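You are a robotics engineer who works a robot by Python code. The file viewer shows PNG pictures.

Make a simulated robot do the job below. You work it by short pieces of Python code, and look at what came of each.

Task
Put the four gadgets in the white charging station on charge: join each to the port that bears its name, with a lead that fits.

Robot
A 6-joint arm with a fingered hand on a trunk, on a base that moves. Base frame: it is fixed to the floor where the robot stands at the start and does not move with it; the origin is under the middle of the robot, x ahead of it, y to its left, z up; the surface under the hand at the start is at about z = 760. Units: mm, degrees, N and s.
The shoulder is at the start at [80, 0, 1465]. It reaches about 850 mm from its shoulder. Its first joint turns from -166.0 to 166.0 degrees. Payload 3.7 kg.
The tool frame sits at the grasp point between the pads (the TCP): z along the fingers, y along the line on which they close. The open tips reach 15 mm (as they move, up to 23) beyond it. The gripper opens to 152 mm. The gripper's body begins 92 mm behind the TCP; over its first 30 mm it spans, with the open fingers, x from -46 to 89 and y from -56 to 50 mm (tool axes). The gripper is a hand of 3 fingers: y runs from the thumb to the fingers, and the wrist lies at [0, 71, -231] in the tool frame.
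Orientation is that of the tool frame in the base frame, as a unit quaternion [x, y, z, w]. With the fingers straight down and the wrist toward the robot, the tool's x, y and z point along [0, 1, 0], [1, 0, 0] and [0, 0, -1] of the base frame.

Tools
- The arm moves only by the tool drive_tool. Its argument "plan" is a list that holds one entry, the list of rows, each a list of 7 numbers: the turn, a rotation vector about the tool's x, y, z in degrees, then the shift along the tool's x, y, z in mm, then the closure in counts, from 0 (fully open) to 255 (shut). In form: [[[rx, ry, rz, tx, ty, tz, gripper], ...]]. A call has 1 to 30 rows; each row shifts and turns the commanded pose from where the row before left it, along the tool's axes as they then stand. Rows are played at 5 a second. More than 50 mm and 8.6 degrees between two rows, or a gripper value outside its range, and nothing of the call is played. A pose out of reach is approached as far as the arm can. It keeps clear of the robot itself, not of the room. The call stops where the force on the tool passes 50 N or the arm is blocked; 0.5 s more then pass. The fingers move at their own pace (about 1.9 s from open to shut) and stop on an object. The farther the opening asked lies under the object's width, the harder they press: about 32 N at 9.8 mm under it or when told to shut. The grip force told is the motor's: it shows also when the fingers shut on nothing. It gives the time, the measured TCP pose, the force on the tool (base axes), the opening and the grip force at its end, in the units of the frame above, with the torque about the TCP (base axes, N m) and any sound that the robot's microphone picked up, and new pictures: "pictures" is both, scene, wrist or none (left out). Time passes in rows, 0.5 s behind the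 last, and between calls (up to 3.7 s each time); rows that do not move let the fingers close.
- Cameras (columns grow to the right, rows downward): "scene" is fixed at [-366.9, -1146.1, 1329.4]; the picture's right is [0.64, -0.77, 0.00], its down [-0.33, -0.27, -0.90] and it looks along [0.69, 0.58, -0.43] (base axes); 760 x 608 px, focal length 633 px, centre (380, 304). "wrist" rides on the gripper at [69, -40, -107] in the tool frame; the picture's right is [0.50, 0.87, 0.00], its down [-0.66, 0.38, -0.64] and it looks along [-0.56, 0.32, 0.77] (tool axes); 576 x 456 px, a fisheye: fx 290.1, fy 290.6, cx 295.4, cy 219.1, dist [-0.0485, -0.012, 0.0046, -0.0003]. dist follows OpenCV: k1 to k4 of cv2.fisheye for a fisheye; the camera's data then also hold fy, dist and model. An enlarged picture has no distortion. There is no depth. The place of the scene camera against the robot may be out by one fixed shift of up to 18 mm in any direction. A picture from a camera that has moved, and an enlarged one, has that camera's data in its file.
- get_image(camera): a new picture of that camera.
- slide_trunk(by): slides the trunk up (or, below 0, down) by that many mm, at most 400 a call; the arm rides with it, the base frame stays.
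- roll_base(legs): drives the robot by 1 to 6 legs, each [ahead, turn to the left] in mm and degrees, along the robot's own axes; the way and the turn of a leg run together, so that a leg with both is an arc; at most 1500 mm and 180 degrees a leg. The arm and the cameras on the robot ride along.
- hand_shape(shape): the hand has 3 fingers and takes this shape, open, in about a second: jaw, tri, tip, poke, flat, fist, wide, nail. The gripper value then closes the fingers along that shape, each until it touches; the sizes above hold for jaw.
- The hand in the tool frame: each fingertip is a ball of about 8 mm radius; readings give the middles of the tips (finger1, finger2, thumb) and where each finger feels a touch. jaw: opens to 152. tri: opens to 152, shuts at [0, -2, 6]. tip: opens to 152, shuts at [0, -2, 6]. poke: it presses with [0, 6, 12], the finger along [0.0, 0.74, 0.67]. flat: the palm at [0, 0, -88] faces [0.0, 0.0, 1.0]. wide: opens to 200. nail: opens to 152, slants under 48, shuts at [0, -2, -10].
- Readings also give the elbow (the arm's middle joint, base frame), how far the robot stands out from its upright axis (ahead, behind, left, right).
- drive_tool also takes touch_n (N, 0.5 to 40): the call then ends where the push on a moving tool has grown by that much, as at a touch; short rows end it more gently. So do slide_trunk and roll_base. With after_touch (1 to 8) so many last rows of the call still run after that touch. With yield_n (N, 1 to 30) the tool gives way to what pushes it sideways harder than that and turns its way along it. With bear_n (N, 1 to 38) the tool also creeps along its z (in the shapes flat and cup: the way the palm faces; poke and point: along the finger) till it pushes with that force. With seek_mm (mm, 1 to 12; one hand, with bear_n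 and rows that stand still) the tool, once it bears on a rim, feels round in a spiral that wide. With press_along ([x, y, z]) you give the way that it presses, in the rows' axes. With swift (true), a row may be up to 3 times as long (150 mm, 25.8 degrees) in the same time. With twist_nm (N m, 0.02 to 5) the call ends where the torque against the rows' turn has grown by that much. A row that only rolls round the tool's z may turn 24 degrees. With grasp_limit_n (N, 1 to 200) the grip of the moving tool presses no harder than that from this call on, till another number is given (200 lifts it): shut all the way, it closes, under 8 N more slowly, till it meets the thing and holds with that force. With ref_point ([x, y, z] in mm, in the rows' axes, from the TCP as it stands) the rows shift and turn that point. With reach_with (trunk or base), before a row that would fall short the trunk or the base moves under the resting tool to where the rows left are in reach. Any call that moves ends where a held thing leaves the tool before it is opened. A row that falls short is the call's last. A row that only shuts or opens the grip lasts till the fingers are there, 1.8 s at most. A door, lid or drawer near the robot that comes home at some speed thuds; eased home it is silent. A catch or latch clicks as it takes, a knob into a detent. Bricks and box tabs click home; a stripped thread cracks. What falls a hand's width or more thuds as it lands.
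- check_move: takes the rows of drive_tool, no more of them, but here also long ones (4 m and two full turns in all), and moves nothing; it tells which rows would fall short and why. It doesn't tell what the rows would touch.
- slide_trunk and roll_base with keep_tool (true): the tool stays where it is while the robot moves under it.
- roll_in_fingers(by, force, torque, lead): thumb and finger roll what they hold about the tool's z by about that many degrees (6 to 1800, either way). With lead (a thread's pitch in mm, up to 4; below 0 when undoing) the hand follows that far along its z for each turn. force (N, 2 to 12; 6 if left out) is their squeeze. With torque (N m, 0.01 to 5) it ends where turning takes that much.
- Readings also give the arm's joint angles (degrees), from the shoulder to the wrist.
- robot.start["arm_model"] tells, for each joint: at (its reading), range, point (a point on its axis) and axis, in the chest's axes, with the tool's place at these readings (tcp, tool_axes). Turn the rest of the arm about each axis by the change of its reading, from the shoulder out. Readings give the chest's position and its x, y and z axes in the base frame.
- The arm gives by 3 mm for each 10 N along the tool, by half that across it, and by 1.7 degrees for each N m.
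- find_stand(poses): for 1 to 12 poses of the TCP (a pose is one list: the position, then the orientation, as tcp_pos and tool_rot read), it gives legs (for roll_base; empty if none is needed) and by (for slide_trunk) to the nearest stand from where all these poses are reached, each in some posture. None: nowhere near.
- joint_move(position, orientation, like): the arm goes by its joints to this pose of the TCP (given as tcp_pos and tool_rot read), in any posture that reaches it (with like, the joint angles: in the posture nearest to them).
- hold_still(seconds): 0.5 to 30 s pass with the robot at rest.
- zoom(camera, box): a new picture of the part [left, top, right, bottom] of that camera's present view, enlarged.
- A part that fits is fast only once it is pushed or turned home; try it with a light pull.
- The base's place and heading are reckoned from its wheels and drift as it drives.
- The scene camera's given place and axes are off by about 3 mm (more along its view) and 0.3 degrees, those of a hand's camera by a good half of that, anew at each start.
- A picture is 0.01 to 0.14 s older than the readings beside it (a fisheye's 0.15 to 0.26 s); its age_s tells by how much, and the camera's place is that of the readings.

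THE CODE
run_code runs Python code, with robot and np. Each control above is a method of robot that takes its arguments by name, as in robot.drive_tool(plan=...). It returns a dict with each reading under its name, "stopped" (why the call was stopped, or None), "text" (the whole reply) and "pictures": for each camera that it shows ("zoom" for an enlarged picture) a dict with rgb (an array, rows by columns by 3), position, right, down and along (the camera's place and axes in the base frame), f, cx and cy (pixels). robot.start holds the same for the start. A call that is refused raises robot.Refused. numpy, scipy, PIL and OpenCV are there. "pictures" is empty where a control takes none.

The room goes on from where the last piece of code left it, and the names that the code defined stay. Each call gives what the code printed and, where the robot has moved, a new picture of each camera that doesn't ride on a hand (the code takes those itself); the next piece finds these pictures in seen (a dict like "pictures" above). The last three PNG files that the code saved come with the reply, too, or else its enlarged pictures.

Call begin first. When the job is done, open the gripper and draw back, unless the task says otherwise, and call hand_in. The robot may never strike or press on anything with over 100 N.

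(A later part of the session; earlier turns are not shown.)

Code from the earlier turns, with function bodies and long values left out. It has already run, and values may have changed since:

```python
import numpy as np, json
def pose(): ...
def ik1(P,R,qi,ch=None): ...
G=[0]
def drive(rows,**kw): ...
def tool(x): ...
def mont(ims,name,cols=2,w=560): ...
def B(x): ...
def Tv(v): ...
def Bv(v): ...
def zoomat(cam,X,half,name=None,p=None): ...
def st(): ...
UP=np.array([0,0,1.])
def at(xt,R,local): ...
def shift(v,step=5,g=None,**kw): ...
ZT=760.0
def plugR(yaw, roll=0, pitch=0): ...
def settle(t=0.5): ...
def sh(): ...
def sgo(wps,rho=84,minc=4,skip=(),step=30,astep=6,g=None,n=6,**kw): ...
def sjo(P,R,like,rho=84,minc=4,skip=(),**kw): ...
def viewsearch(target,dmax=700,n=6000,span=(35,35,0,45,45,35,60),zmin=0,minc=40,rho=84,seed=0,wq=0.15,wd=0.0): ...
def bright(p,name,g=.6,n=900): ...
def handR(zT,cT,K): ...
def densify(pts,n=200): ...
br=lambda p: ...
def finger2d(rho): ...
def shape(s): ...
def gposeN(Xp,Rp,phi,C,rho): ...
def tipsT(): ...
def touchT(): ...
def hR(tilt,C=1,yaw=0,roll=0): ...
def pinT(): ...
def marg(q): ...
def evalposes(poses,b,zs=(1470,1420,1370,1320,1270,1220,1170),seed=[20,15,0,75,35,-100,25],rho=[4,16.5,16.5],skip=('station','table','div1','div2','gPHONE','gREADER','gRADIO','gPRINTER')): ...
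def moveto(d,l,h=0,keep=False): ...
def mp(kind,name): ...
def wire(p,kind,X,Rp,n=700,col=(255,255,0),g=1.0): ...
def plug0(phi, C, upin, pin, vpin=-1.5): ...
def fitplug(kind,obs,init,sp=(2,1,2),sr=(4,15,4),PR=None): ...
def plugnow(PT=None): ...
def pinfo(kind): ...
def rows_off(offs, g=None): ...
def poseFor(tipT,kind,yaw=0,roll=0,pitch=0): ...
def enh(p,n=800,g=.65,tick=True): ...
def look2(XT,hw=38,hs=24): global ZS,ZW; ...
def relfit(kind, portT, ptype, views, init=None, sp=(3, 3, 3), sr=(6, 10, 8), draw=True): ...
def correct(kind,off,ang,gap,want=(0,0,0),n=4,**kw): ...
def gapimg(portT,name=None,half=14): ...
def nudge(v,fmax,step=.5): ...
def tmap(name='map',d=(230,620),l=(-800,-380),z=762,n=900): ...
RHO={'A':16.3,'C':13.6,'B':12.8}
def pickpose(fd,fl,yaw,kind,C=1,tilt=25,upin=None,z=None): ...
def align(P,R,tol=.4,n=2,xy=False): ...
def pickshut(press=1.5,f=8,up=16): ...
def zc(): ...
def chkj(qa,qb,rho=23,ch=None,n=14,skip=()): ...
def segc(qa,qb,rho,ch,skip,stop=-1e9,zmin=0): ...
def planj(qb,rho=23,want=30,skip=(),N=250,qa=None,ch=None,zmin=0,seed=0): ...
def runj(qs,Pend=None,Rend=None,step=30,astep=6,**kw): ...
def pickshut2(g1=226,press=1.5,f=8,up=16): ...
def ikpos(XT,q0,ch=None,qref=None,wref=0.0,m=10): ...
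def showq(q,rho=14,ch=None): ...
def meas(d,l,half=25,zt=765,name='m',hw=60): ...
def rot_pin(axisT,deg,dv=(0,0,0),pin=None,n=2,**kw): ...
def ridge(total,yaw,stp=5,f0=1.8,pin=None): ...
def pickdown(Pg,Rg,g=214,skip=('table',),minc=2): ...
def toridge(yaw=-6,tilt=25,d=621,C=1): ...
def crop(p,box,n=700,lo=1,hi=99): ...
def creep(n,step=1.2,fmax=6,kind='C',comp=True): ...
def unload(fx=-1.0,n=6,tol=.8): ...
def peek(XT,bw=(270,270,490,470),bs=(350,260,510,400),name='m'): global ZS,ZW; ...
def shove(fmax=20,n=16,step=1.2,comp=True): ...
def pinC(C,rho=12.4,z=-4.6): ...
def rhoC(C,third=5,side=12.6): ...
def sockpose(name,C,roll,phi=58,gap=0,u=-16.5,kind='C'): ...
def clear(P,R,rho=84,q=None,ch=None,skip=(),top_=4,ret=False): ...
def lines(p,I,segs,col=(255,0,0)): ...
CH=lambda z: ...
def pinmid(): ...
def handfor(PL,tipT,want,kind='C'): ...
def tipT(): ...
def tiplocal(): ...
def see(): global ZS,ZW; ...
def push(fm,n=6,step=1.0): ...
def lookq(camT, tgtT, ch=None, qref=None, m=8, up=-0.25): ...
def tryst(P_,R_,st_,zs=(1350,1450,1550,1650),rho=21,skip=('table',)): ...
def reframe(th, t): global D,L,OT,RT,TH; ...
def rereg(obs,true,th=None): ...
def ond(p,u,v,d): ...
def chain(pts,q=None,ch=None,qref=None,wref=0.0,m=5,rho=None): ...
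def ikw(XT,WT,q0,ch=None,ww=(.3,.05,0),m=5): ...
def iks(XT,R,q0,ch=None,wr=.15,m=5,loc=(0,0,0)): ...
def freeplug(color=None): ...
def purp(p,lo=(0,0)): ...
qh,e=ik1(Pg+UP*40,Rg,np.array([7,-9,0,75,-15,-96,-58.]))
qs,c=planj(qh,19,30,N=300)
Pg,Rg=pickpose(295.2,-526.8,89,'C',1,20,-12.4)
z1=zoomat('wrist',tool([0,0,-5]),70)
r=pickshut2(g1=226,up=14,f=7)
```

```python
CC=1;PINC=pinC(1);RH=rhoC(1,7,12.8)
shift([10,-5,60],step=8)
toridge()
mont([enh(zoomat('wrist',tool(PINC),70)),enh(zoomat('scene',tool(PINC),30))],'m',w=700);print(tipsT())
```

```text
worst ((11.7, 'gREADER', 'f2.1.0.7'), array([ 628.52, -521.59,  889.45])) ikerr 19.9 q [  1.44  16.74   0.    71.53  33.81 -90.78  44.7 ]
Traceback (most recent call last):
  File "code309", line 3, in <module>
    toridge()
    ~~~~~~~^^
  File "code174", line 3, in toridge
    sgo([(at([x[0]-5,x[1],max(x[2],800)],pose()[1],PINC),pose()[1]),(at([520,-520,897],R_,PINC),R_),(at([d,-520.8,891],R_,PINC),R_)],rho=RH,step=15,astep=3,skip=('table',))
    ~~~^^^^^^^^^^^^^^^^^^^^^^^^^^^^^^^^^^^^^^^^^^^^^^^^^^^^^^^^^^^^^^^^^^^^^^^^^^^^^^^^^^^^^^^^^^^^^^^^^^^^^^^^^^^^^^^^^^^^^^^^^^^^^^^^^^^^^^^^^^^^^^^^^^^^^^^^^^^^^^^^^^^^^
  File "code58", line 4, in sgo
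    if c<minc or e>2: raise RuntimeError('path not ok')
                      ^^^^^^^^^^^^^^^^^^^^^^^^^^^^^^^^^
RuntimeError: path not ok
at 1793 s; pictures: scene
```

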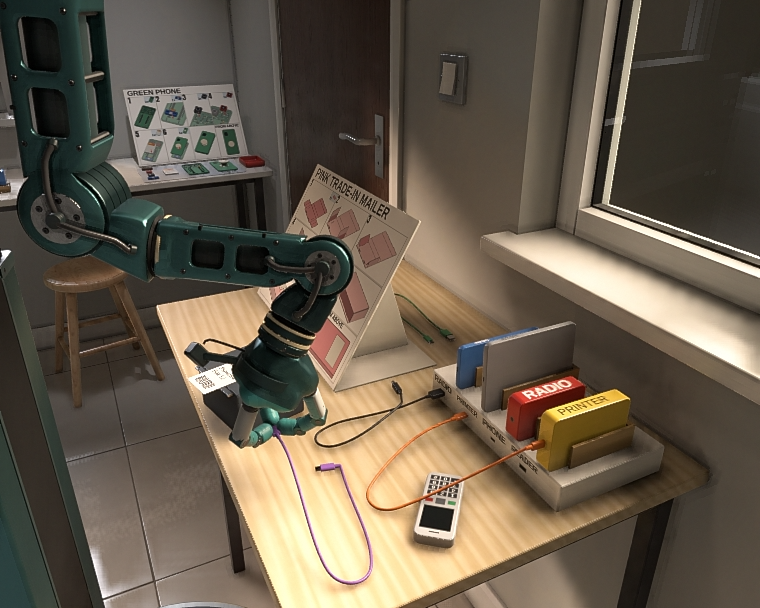

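```python
R_=hR(25,1,yaw=-6);P_=at([530,-520,897],R_,PINC)
q,e=ik1(P_,R_,np.array([1,10,0,80,34,-95,44.]));print(q,e)
qs,c=planj(q,RH,30);assert c>20
runj(qs,P_,R_,step=12,astep=3)
toridge()
mont([enh(zoomat('wrist',tool(PINC),70)),enh(zoomat('scene',tool(PINC),30))],'m',w=700);print(tipsT())
```

```text
[  5.24   0.93   0.    93.86  33.95 -98.32  45.18] 2.601778230083372e-13
plan clear 51.5 [array([  5.,   1.,   0.,  94.,  34., -98.,  45.])] [array([ 537.52, -520.79,  895.45])]
worst ((11.7, 'gREADER', 'f2.1.0.7'), array([ 628.52, -521.59,  889.45])) ikerr 0.0 q [  1.45  16.69   0.    71.62  33.81 -90.82  44.71]
STOP: stopped in row 12: the force on the tool changed by as much as was asked; the commanded pose now lies on the row's line, as far along as the tool got []
T [ 629.58 -520.64  875.5 ] F [0.03 0.06 0.65] w 8.1 gf 4.9 tips [[6.2, 2.8, -11.7], [-10.7, 5.7, -11.0], [0.0, -13.1, -10.9]] touch [[-0.1, 1.8, -3.5], [-8.1, 0.2, -5.2], [-5.1, -8.6, -5.8]]
pinch [ 622.07 -519.83  877.07]
[[ 630.87 -520.18  888.96]
 [ 618.08 -529.77  882.73]
 [ 620.35 -508.26  882.71]]
at 1816 s; pictures: scene, m.png
```

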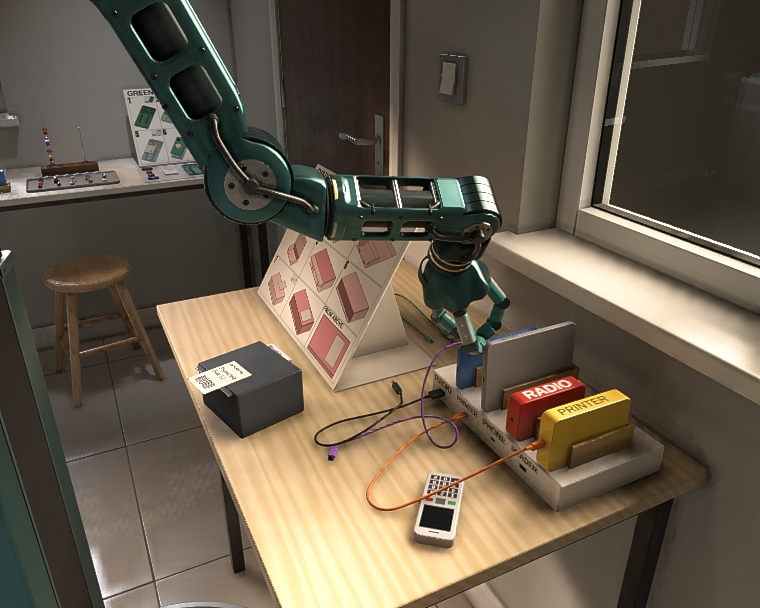

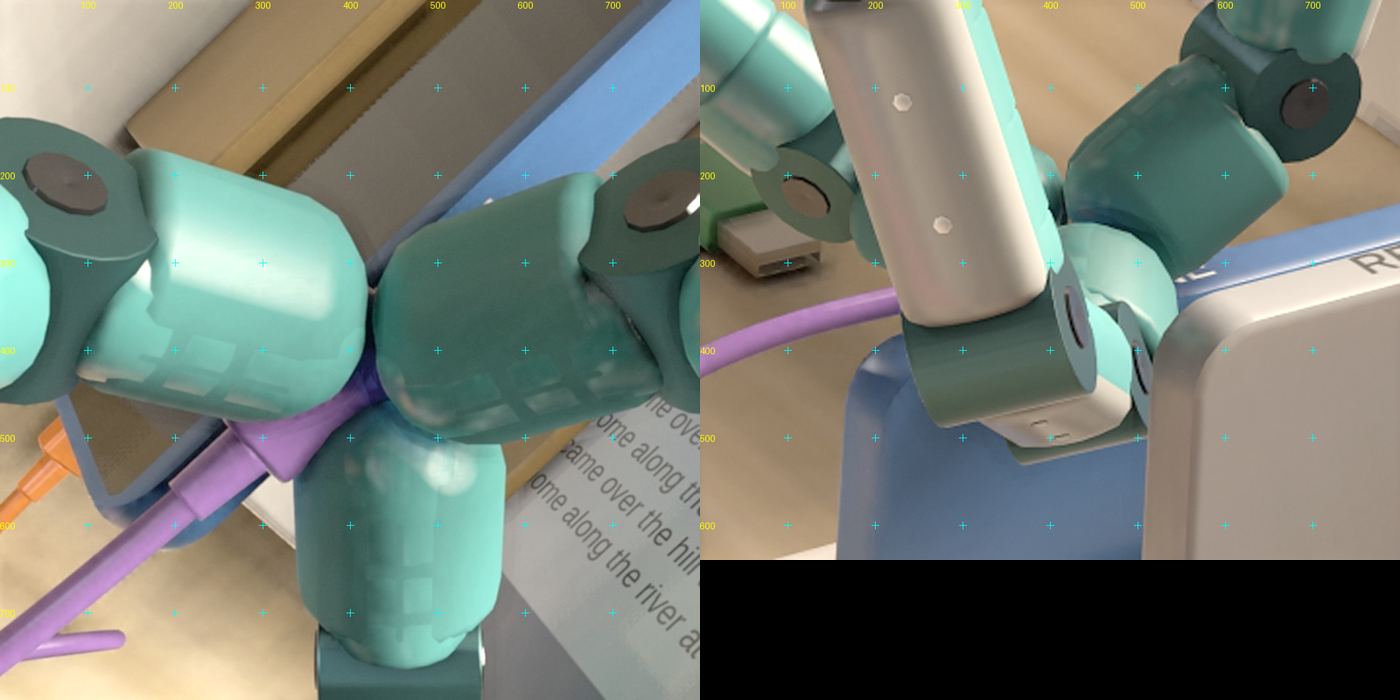

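```python
nudge([0,-1.2,.4],4);nudge([0,0,-1.3],4)
drive([[0,0,0,0,0,0,255]],grasp_limit_n=2);settle();sh()
ridge(20,-6,f0=3);ims=[enh(zoomat('wrist',tool(PINC),70)),enh(zoomat('scene',tool(PINC),30))]
ridge(25,-6,f0=4)
mont(ims+[enh(zoomat('wrist',tool(PINC),70)),enh(zoomat('scene',tool(PINC),30))],'m',w=650);print(tipsT());st()
```

```text
[ 628.99 -521.89  875.7 ] F [ 0.09  0.01 -0.1 ] w 8.1 gf 4.6 [array([ 629.  , -524.51,  879.68]), array([ 620.48, -524.63,  876.86]), array([ 619.3 , -516.13,  877.7 ])] None [] []
[ 628.49 -522.23  875.  ] F [ 0.57 -0.09  2.07] w 7.9 gf 6.7 [array([ 628.05, -524.38,  878.42]), array([ 619.03, -525.27,  876.5 ]), array([ 619.54, -515.6 ,  877.63])] None [] []
T [ 628.27 -522.26  875.2 ] F [-0.12 -0.24  2.9 ] w 7.6 gf 1.3 tips [[6.2, 2.8, -11.7], [-10.5, 5.8, -9.1], [0.0, -13.1, -10.9]] touch [[0.1, 1.5, -4.1], [-9.0, 0.2, -5.8], [-3.8, -7.9, -6.8]]
30 [ 620.92 -522.33  877.92] F [ 0.25 -0.29  2.21] 7.5 2.0 [None, [-9.2, 0.2, -7.0], [-3.7, -8.1, -6.7]]
35 [ 620.44 -521.53  877.75] F [0.17 0.32 1.1 ] 7.3 2.3 [None, [-9.1, -0.6, -6.2], [-4.0, -7.9, -6.3]]
40 [ 620.41 -520.98  877.27] F [0.57 0.34 2.81] 7.7 2.1 [None, [-9.5, 0.1, -7.6], [-3.9, -8.1, -6.7]]
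45 [ 620.51 -521.57  876.82] F [-0.08  0.4   2.25] 7.7 1.6 [None, [-8.7, 0.6, -7.3], [-4.5, -7.3, -6.9]]
50 [ 620.7  -522.03  876.62] F [-0.55  0.22  4.58] 7.8 2.0 [None, [-9.2, 0.8, -7.3], [-4.2, -7.6, -7.1]]
55 [ 621.16 -522.09  875.88] F [0.42 0.59 3.97] 7.7 1.7 [None, [-9.5, -0.2, -6.3], [-4.5, -7.9, -8.0]]
60 [ 620.68 -521.27  875.57] F [-0.73  0.16  5.07] 7.8 2.3 [None, [-9.4, 1.0, -7.5], [-4.2, -7.9, -7.2]]
65 [ 621.99 -521.22  875.77] F [0.08 0.06 3.94] 7.7 1.6 [None, [-9.6, 1.5, -7.5], [-4.2, -8.6, -9.5]]
70 [ 619.66 -522.61  876.66] F [0.33 0.02 4.25] 7.7 1.8 [None, [-8.9, 1.0, -9.5], [-3.9, -8.4, -8.7]]
[[ 618.82 -523.66  891.55]
 [ 613.38 -533.27  879.46]
 [ 615.72 -511.16  878.18]]
T [ 626.07 -523.29  880.9 ] zdir [ 0.93 -0.1  -0.34] ydir [ 0.08 -0.88  0.47] F [ 0.42 -0.44  3.9 ] w 7.7 gf 1.8 q [5.7, -1.1, 0.0, 67.2, 64.6, -47.9, -12.1]
at 1833 s; pictures: scene, m.png
```

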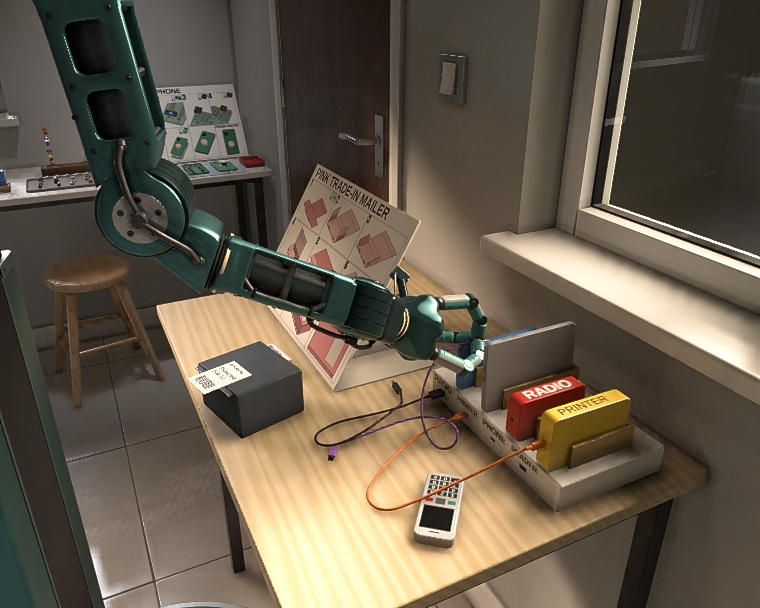

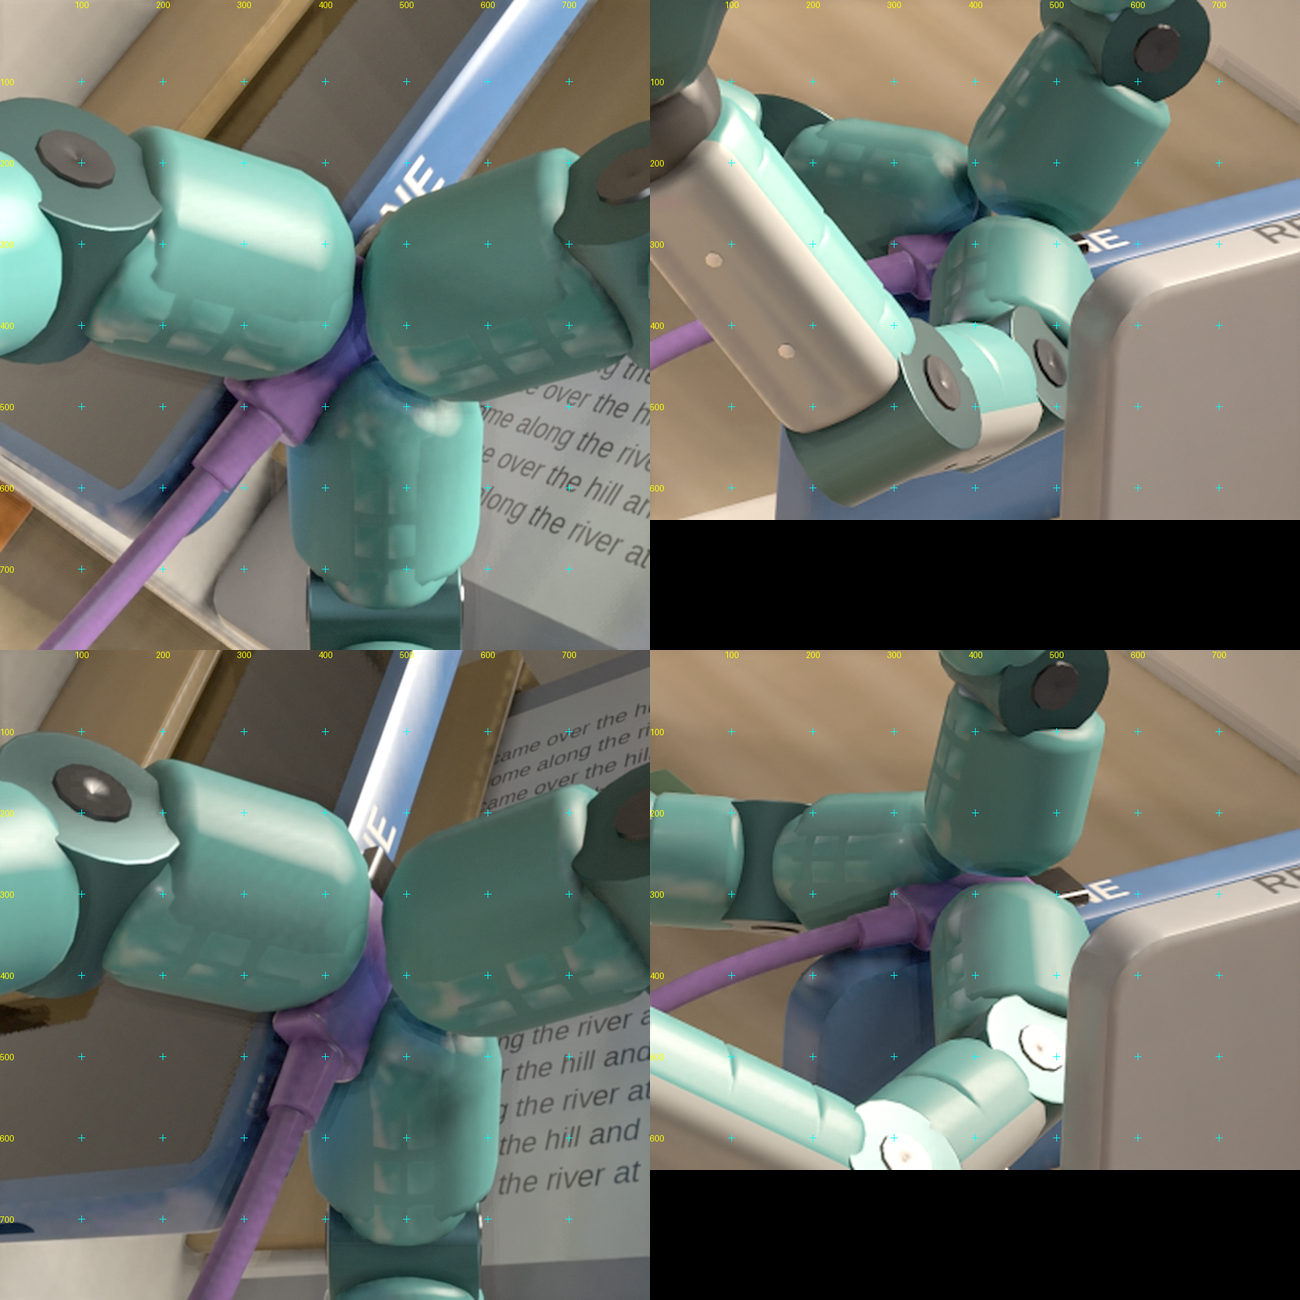

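```python
XR=B([621,-521,876]);ims=[crop(zoomat('scene',XR,24),(150,150,650,500))]
for i in range(3):
    F=nudge([-1.7,0,-.3],7)
ims+=[crop(zoomat('scene',XR,24),(150,150,650,500))];mont(ims+[enh(zoomat('wrist',tool(PINC),70))],'m',w=650);sh()
```

```text
[ 627.67 -522.8   879.3 ] F [1.71 0.57 5.39] w 7.7 gf 2.0 [None, array([ 614.92, -527.65,  875.31]), array([ 617.09, -515.97,  876.23])] None [] []
[ 624.83 -522.2   879.4 ] F [ 0.68 -0.13  4.42] w 7.9 gf 2.7 [None, array([ 612.41, -526.01,  876.03]), array([ 613.49, -515.28,  876.85])] None [] []
[ 623.59 -522.33  880.5 ] F [0.79 0.54 5.09] w 7.9 gf 2.0 [None, array([ 611.26, -526.79,  876.97]), array([ 612.89, -515.47,  877.71])] None [] []
T [ 623.59 -522.33  880.5 ] F [0.79 0.54 5.09] w 7.9 gf 2.0 tips [[6.0, 4.7, -10.4], [-10.2, 7.1, -10.4], [-0.2, -14.7, -10.7]] touch [None, [-9.2, 1.3, -9.9], [-2.8, -8.2, -9.7]]
at 1838 s; pictures: scene, m.png
```

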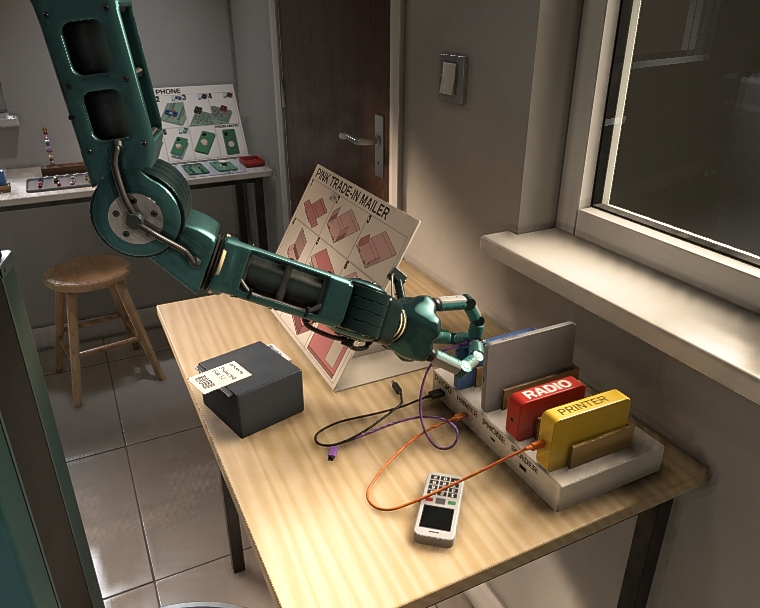

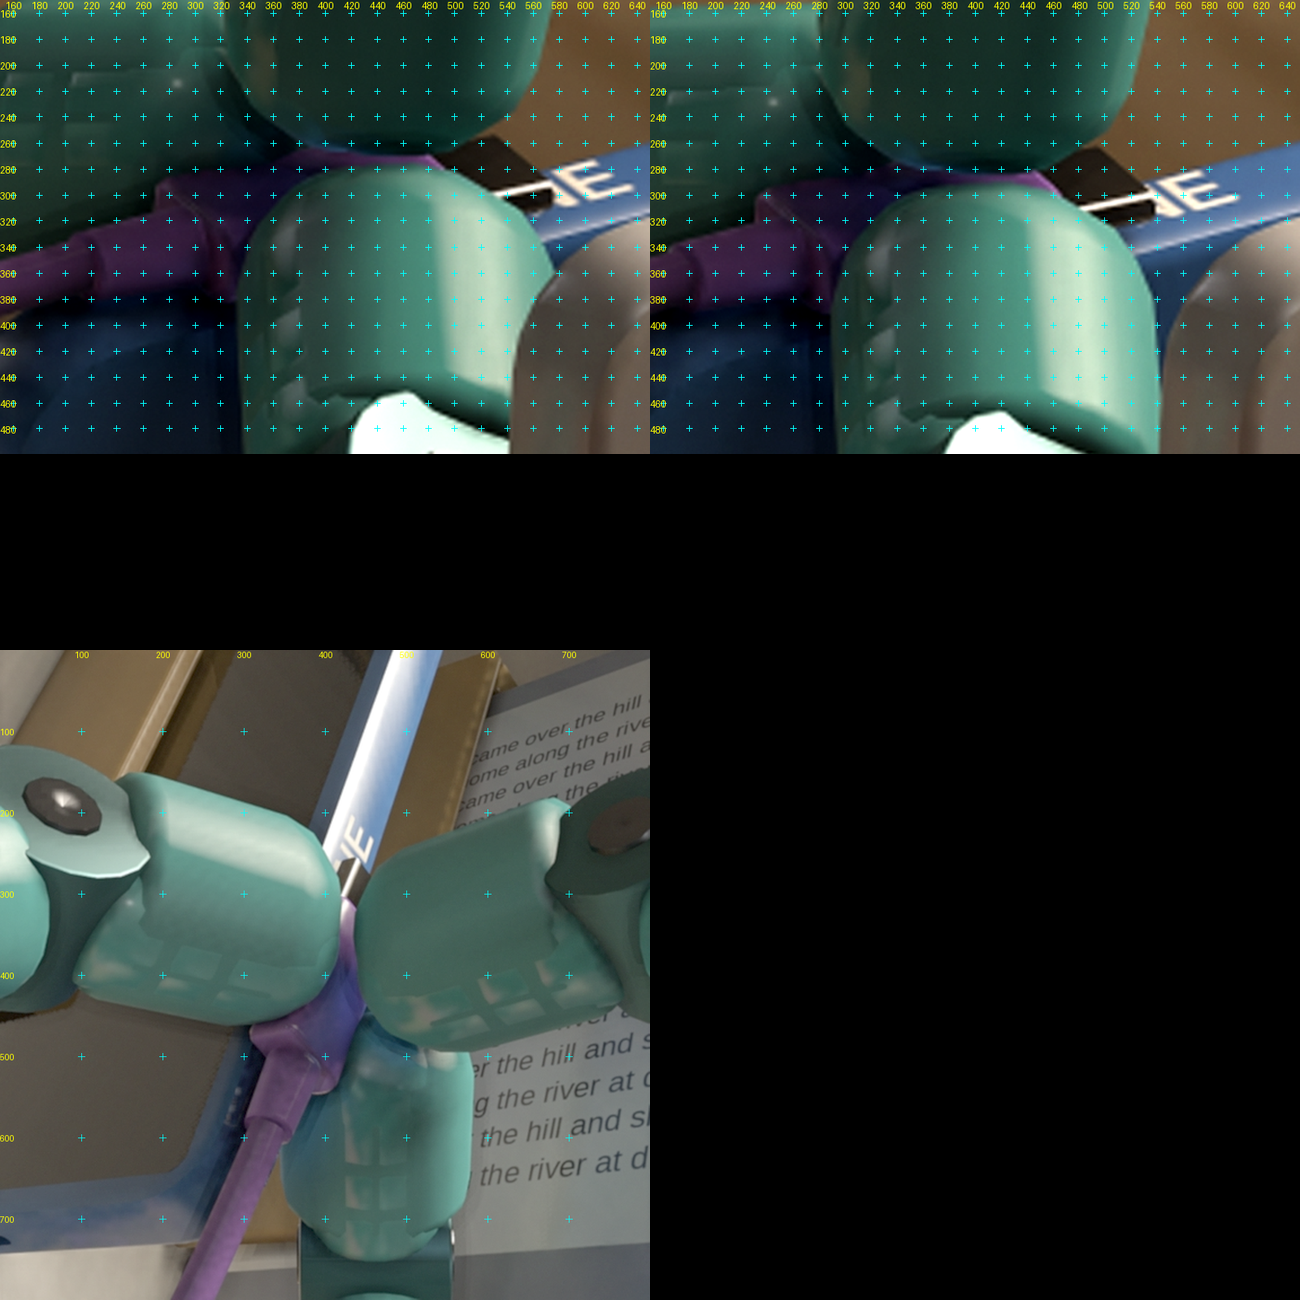

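```python
for i in range(3): F=nudge([1.7,0,.2],7)
a=crop(zoomat('scene',XR,24),(150,150,650,500))
nudge([0,0,1],6)
drive([[0,0,0,0,0,0,255]]*3,grasp_limit_n=8);settle();sh()
shift([0,0,18],step=2);settle();sh()
mont([a,crop(zoomat('scene',XR+UP*15,24),(150,150,650,500))],'m',w=650)
```

```text
[ 624.11 -522.21  880.3 ] F [-0.28  0.2   5.32] w 8.0 gf 1.8 [None, array([ 611.49, -526.39,  876.49]), array([ 613.91, -515.98,  876.67])] None [] []
[ 623.75 -522.22  879.3 ] F [-1.72 -0.1   3.52] w 8.0 gf 2.1 [None, array([ 611.19, -526.46,  876.88]), array([ 612.78, -516.21,  876.89])] None [] []
[ 625.75 -522.66  880.4 ] F [-1.25  0.17  4.6 ] w 8.3 gf 1.7 [None, array([ 613.59, -528.01,  877.34]), array([ 615.22, -516.12,  876.16])] None [] []
[ 625.89 -522.33  880.8 ] F [-1.16 -0.19  2.48] w 8.3 gf 1.9 [None, array([ 613.37, -527.17,  877.46]), array([ 614.5 , -516.98,  877.46])] None [] []
T [ 626.94 -522.09  880.7 ] F [-0.27  0.25  1.84] w 6.9 gf 5.7 tips [[2.6, 2.4, -13.0], [-11.3, 6.1, -9.8], [-0.6, -13.0, -9.9]] touch [[-2.5, 0.2, -9.2], [-7.4, 0.8, -8.9], [-3.5, -7.9, -8.7]]
T [ 626.85 -523.73  898.3 ] F [-0.   -0.19 -0.12] w 6.5 gf 3.8 tips [[4.1, 2.1, -11.7], [-11.0, 6.6, -10.1], [-0.6, -13.0, -9.9]] touch [None, [-8.5, 1.0, -9.1], [-4.3, -8.9, -9.1]]
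at 1848 s; pictures: scene, m.png
```

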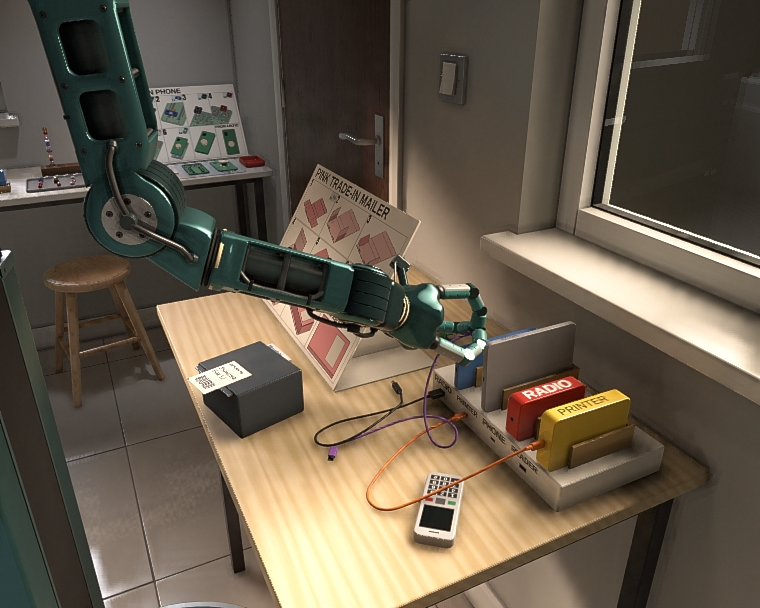

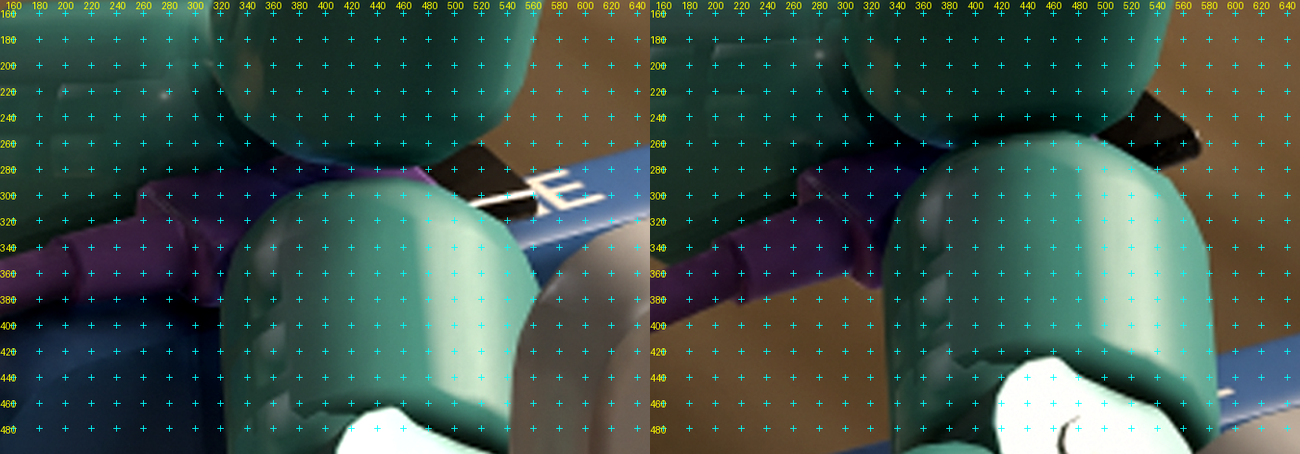

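```python
R_=hR(35,1,yaw=-6);P_=at([530,-520,900],R_,PINC)
sgo([(pose()[0]+Bv([-40,0,5]),pose()[1]),(P_,R_)],rho=RH,step=12,astep=3)
Pg,Rg=gposeN(B([305,-545,ZT+2.5]),plugR(80),30,1,RHO['C'])
qh,e=ik1(Pg+UP*40,Rg,np.array([14,-13,0,88,-17,-104,-62.]));print(qh,e)
qs,c=planj(qh,RH,30,N=300);assert c>25 and e<1
runj(qs,Pg+UP*40,Rg,step=12,astep=3);settle();sh()
tmap()
```

```text
worst ((14.1, 'gPHONE', 'f3.0.0.3'), array([ 620.18, -523.73,  899.13])) ikerr 0.0 q [  6.76  -5.31   0.    98.75  35.58 -89.94  37.7 ]
[  27.64   -7.89    0.     81.11  -10.98 -105.97  -68.66] 1.4667967540843841e-12
plan clear 38.2 [array([  28.,   -8.,    0.,   81.,  -11., -106.,  -69.])] [array([ 306.42, -536.94,  801.92])]
T [ 307.73 -534.    800.7 ] F [-0.15 -0.35 -0.28] w 6.9 gf 3.2 tips [[4.1, 3.0, -12.4], [-11.2, 6.4, -9.8], [-0.6, -13.0, -9.9]] touch [None, [-8.8, 0.4, -8.4], [-3.8, -8.9, -9.5]]
at 1864 s; pictures: scene, map.png
```

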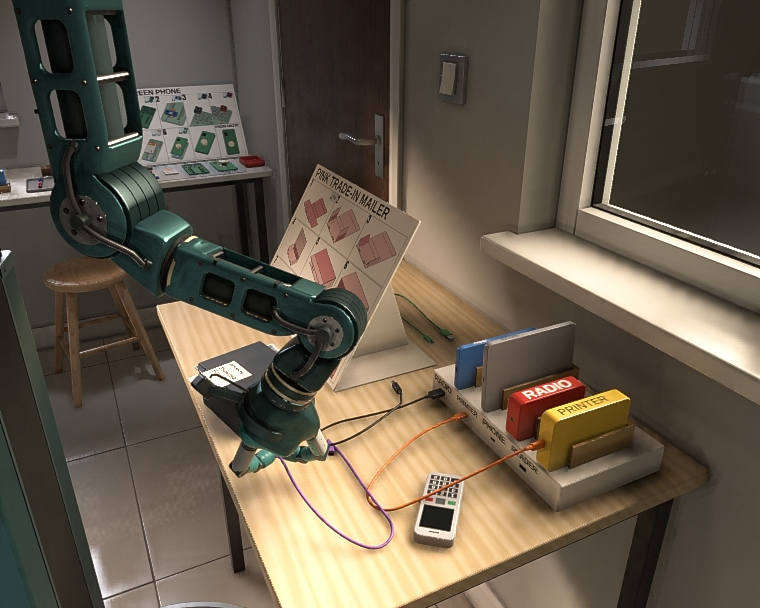

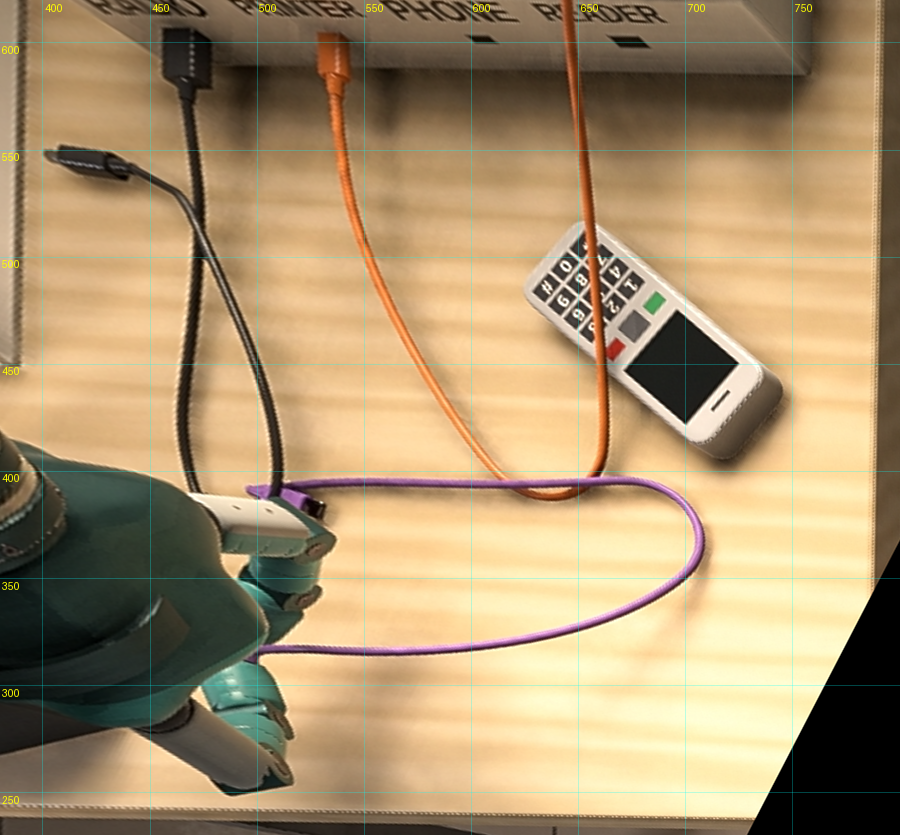

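```python
shift([0,0,-26],step=4);shift([0,0,-18],step=1,touch_n=1.5);settle();sh()
drive([[0,0,0,0,0,0,255]]*2,grasp_limit_n=2)
shift([0,0,-6],step=.7,touch_n=2.5);settle();sh()
G[0]=218;drive([[0,0,0,0,0,0,218]]*4);settle()
shift([0,0,6],step=2)
Pg,Rg=gposeN(B([305,-545,ZT+2.5]),plugR(80),20,1,RHO['C']);sgo((Pg+UP*12,Rg),rho=19,step=3,astep=2,skip=('table',));settle()
z=meas(305,-540,half=25,zt=765,hw=70)
```

```text
STOP: stopped in row 12: the force on the tool changed by as much as was asked; the commanded pose now lies on the row's line, as far along as the tool got []
T [ 307.28 -534.92  765.3 ] F [0.14 0.41 1.3 ] w 6.9 gf 3.5 tips [[3.8, 2.6, -11.2], [-11.2, 6.4, -9.8], [-0.6, -13.0, -9.9]] touch [None, [-9.0, 1.0, -7.8], [-4.4, -7.6, -9.1]]
STOP: stopped in row 3: the force on the tool changed by as much as was asked; the commanded pose now lies on the row's line, as far along as the tool got []
T [ 307.25 -535.06  765.3 ] F [-0.22  0.58  1.06] w 7.6 gf 2.2 tips [[4.4, 2.9, -11.2], [-11.2, 6.4, -9.8], [0.1, -14.4, -10.2]] touch [None, [-8.6, 0.5, -8.9], [-4.5, -9.9, -9.1]]
worst ((43.4, 'disp', 'f1.1.1.0'), array([ 306.38, -537.16,  772.5 ])) ikerr 0.0 q [ 18.47  -9.06   0.    77.82 -13.57 -99.96 -55.13]
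at 1878 s; pictures: scene, m.png
```

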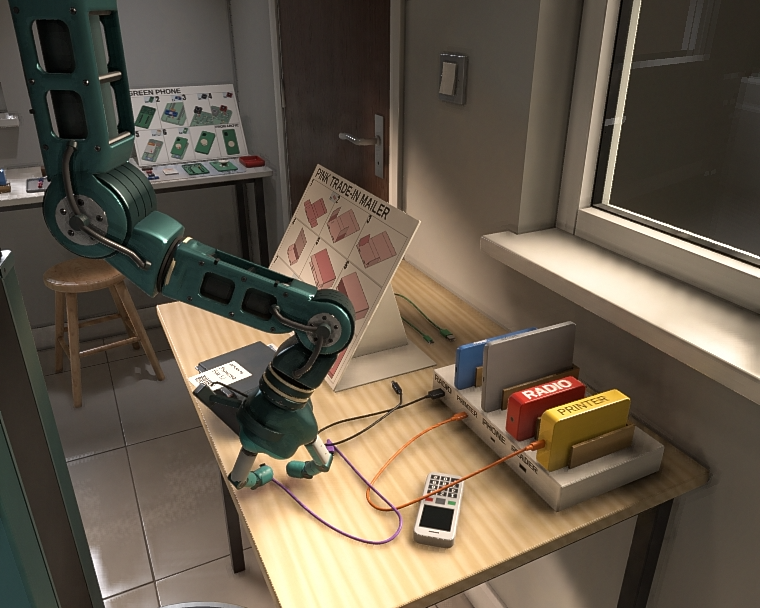

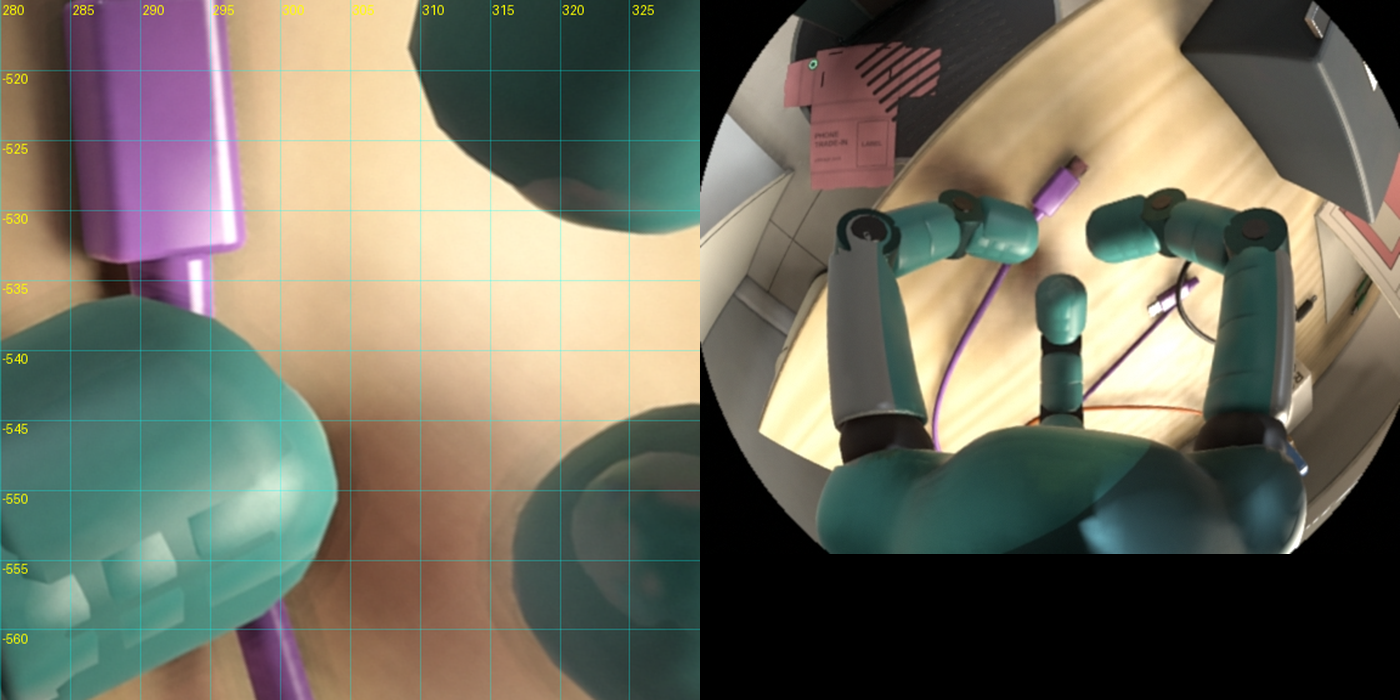

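```python
Pg,Rg=pickpose(290.5,-514.8,95,'C',1,20,-14)
z1=pickdown(Pg,Rg,g=216)
r=pickshut2(g1=226,up=14,f=7);print(Tv(pose()[0]-Pg))
mont([enh(z1),enh(r[1])],'m',w=700)
```

```text
worst ((25.6, 'disp', 'f1.1.1.0'), array([ 291.03, -520.81,  774.5 ])) ikerr 0.0 q [ 10.81 -11.92   0.    80.84 -17.29 -98.29 -61.86]
STOP: stopped in row 5: the force on the tool changed by as much as was asked; the commanded pose now lies on the row's line, as far along as the tool got []
T [ 291.14 -521.87  762.1 ] F [0.24 0.11 0.47] w 23.0 gf 0.1 tips [[17.4, 10.1, -10.0], [-17.5, 10.6, -9.7], [0.0, -20.2, -10.0]] touch [None, None, [-5.2, -23.4, -2.4]]
err [ 0.12 -1.05  1.6 ]
STOP: stopped in row 3: the held thing left the tool; the commanded pose is now the measured one []
STOP: stopped in row 3: the force on the tool changed by as much as was asked; the commanded pose now lies on the row's line, as far along as the tool got []
T [ 291.28 -521.89  761.5 ] F [-0.07 -0.13  0.74] w 16.8 gf 0.0 tips [[14.5, 8.0, -10.0], [-14.0, 7.9, -9.8], [0.4, -16.6, -10.5]] touch [None, [-18.4, 6.9, -2.9], None]
T [ 290.77 -520.79  762.5 ] F [-0.27 -0.31  5.83] w 0.0 gf 5.3 tips [[5.2, 3.4, -9.4], [-8.1, 4.9, -9.0], [-0.4, -8.8, -10.5]] touch [None, None, [-0.1, -3.7, -5.4]]
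STOP: stopped in row 3: the held thing left the tool; the commanded pose is now the measured one []
T [ 291.39 -521.7   766.  ] F [ 0.04 -0.17 -0.28] w 0.0 gf 7.4 tips [[5.2, 3.4, -9.4], [-6.5, 3.5, -8.2], [0.2, -7.9, -9.3]] touch None
[ 0.36 -0.88  5.5 ]
at 1892 s; pictures: scene, m.png
```

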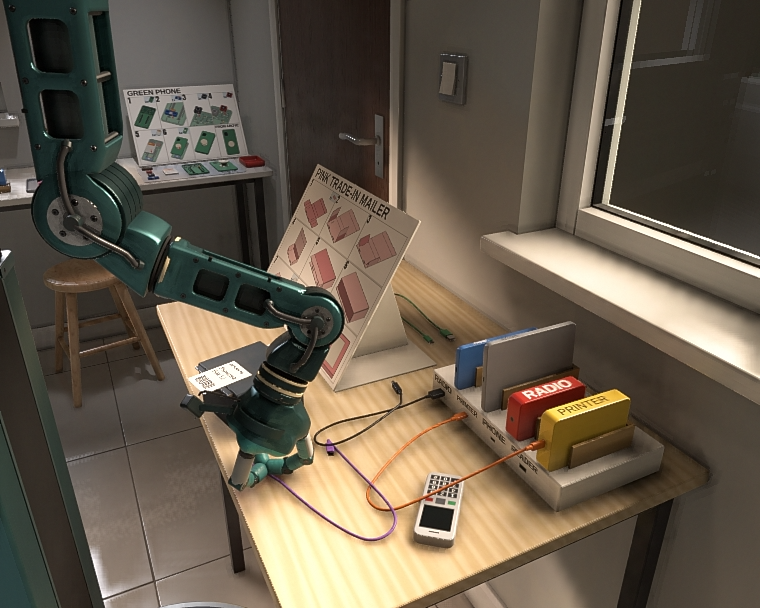

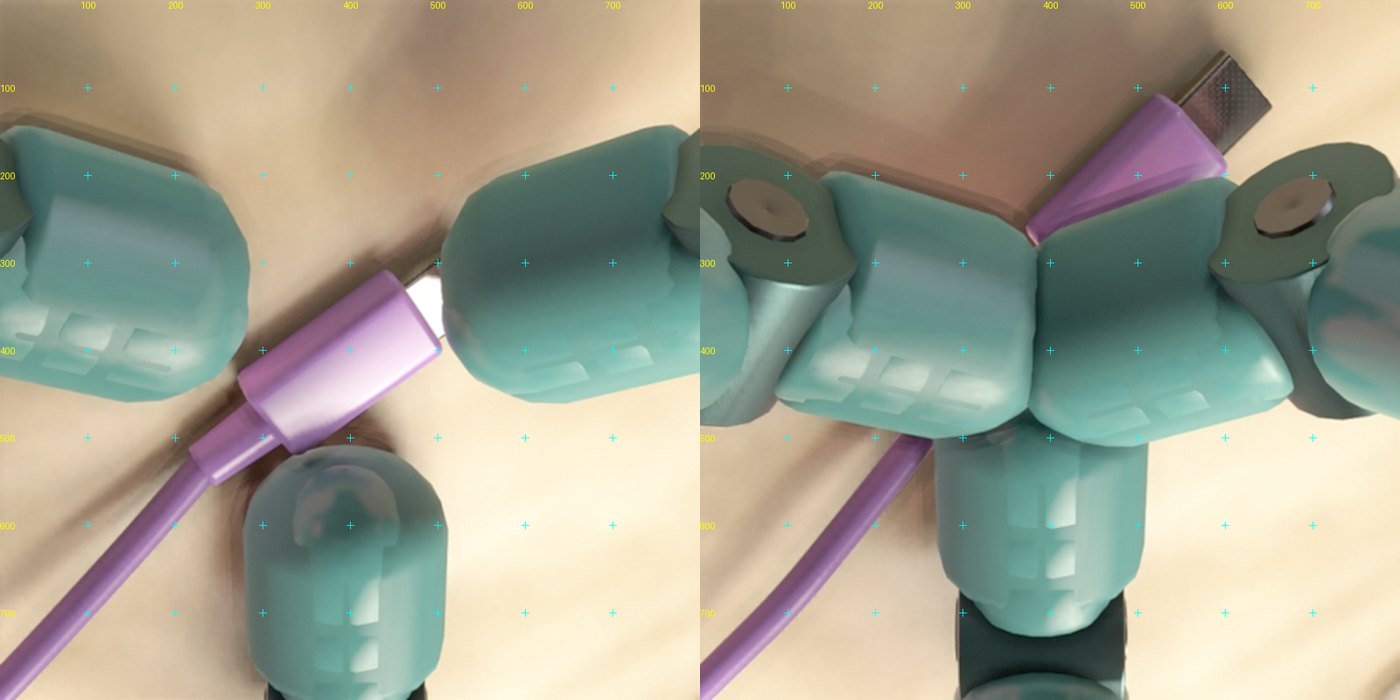

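```python
G[0]=216;drive([[0,0,0,0,0,0,216]]*4);shift([-4,4,12],step=3);settle()
z=meas(287,-510,half=25,zt=765,hw=90)
```

```text
at 1896 s; pictures: scene, m.png
```

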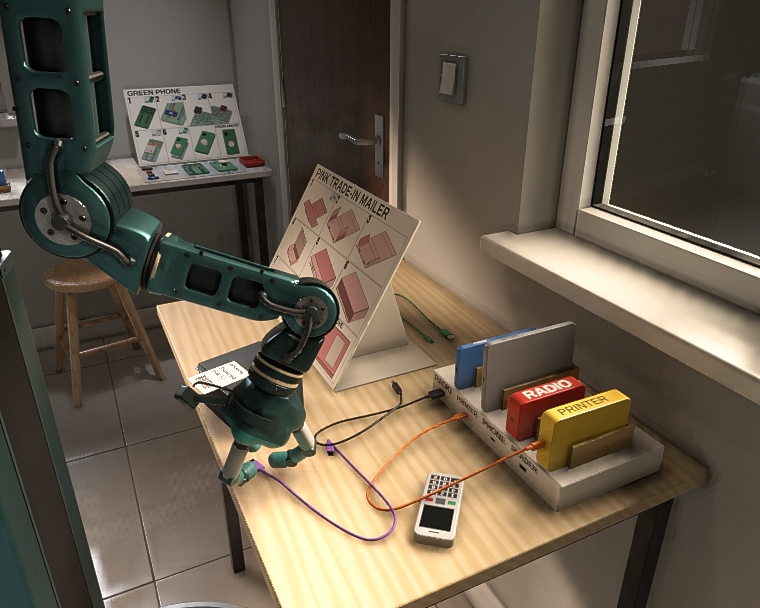

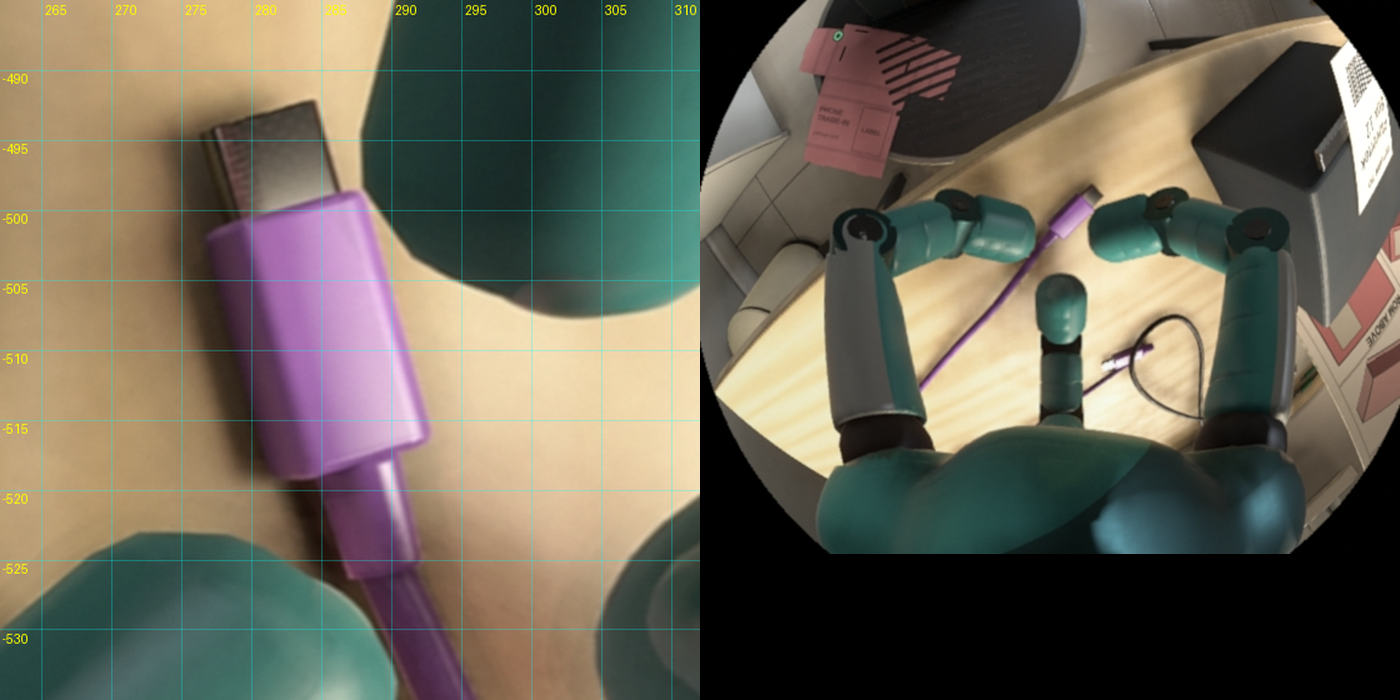

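```python
Pg,Rg=pickpose(283,-499.8,104,'C',1,20,-12.3)
z1=pickdown(Pg,Rg,g=216)
enh(z1).save('m.png')
```

```text
worst ((10.2, 'disp', 'f1.1.1.0'), array([ 284.05, -504.01,  774.5 ])) ikerr 0.0 q [  3.1  -13.56   0.    82.19 -17.9  -97.64 -62.93]
STOP: stopped in row 7: the force on the tool changed by as much as was asked; the commanded pose now lies on the row's line, as far along as the tool got []
T [ 284.24 -502.82  763.1 ] F [ 0.17 -0.31  0.92] w 23.9 gf 0.1 tips [[17.0, 10.3, -9.1], [-16.8, 10.1, -10.6], [0.3, -20.0, -9.8]] touch [None, [-23.1, 6.9, -1.5], None]
err [0.19 1.18 2.6 ]
at 1903 s; pictures: scene, m.png
```

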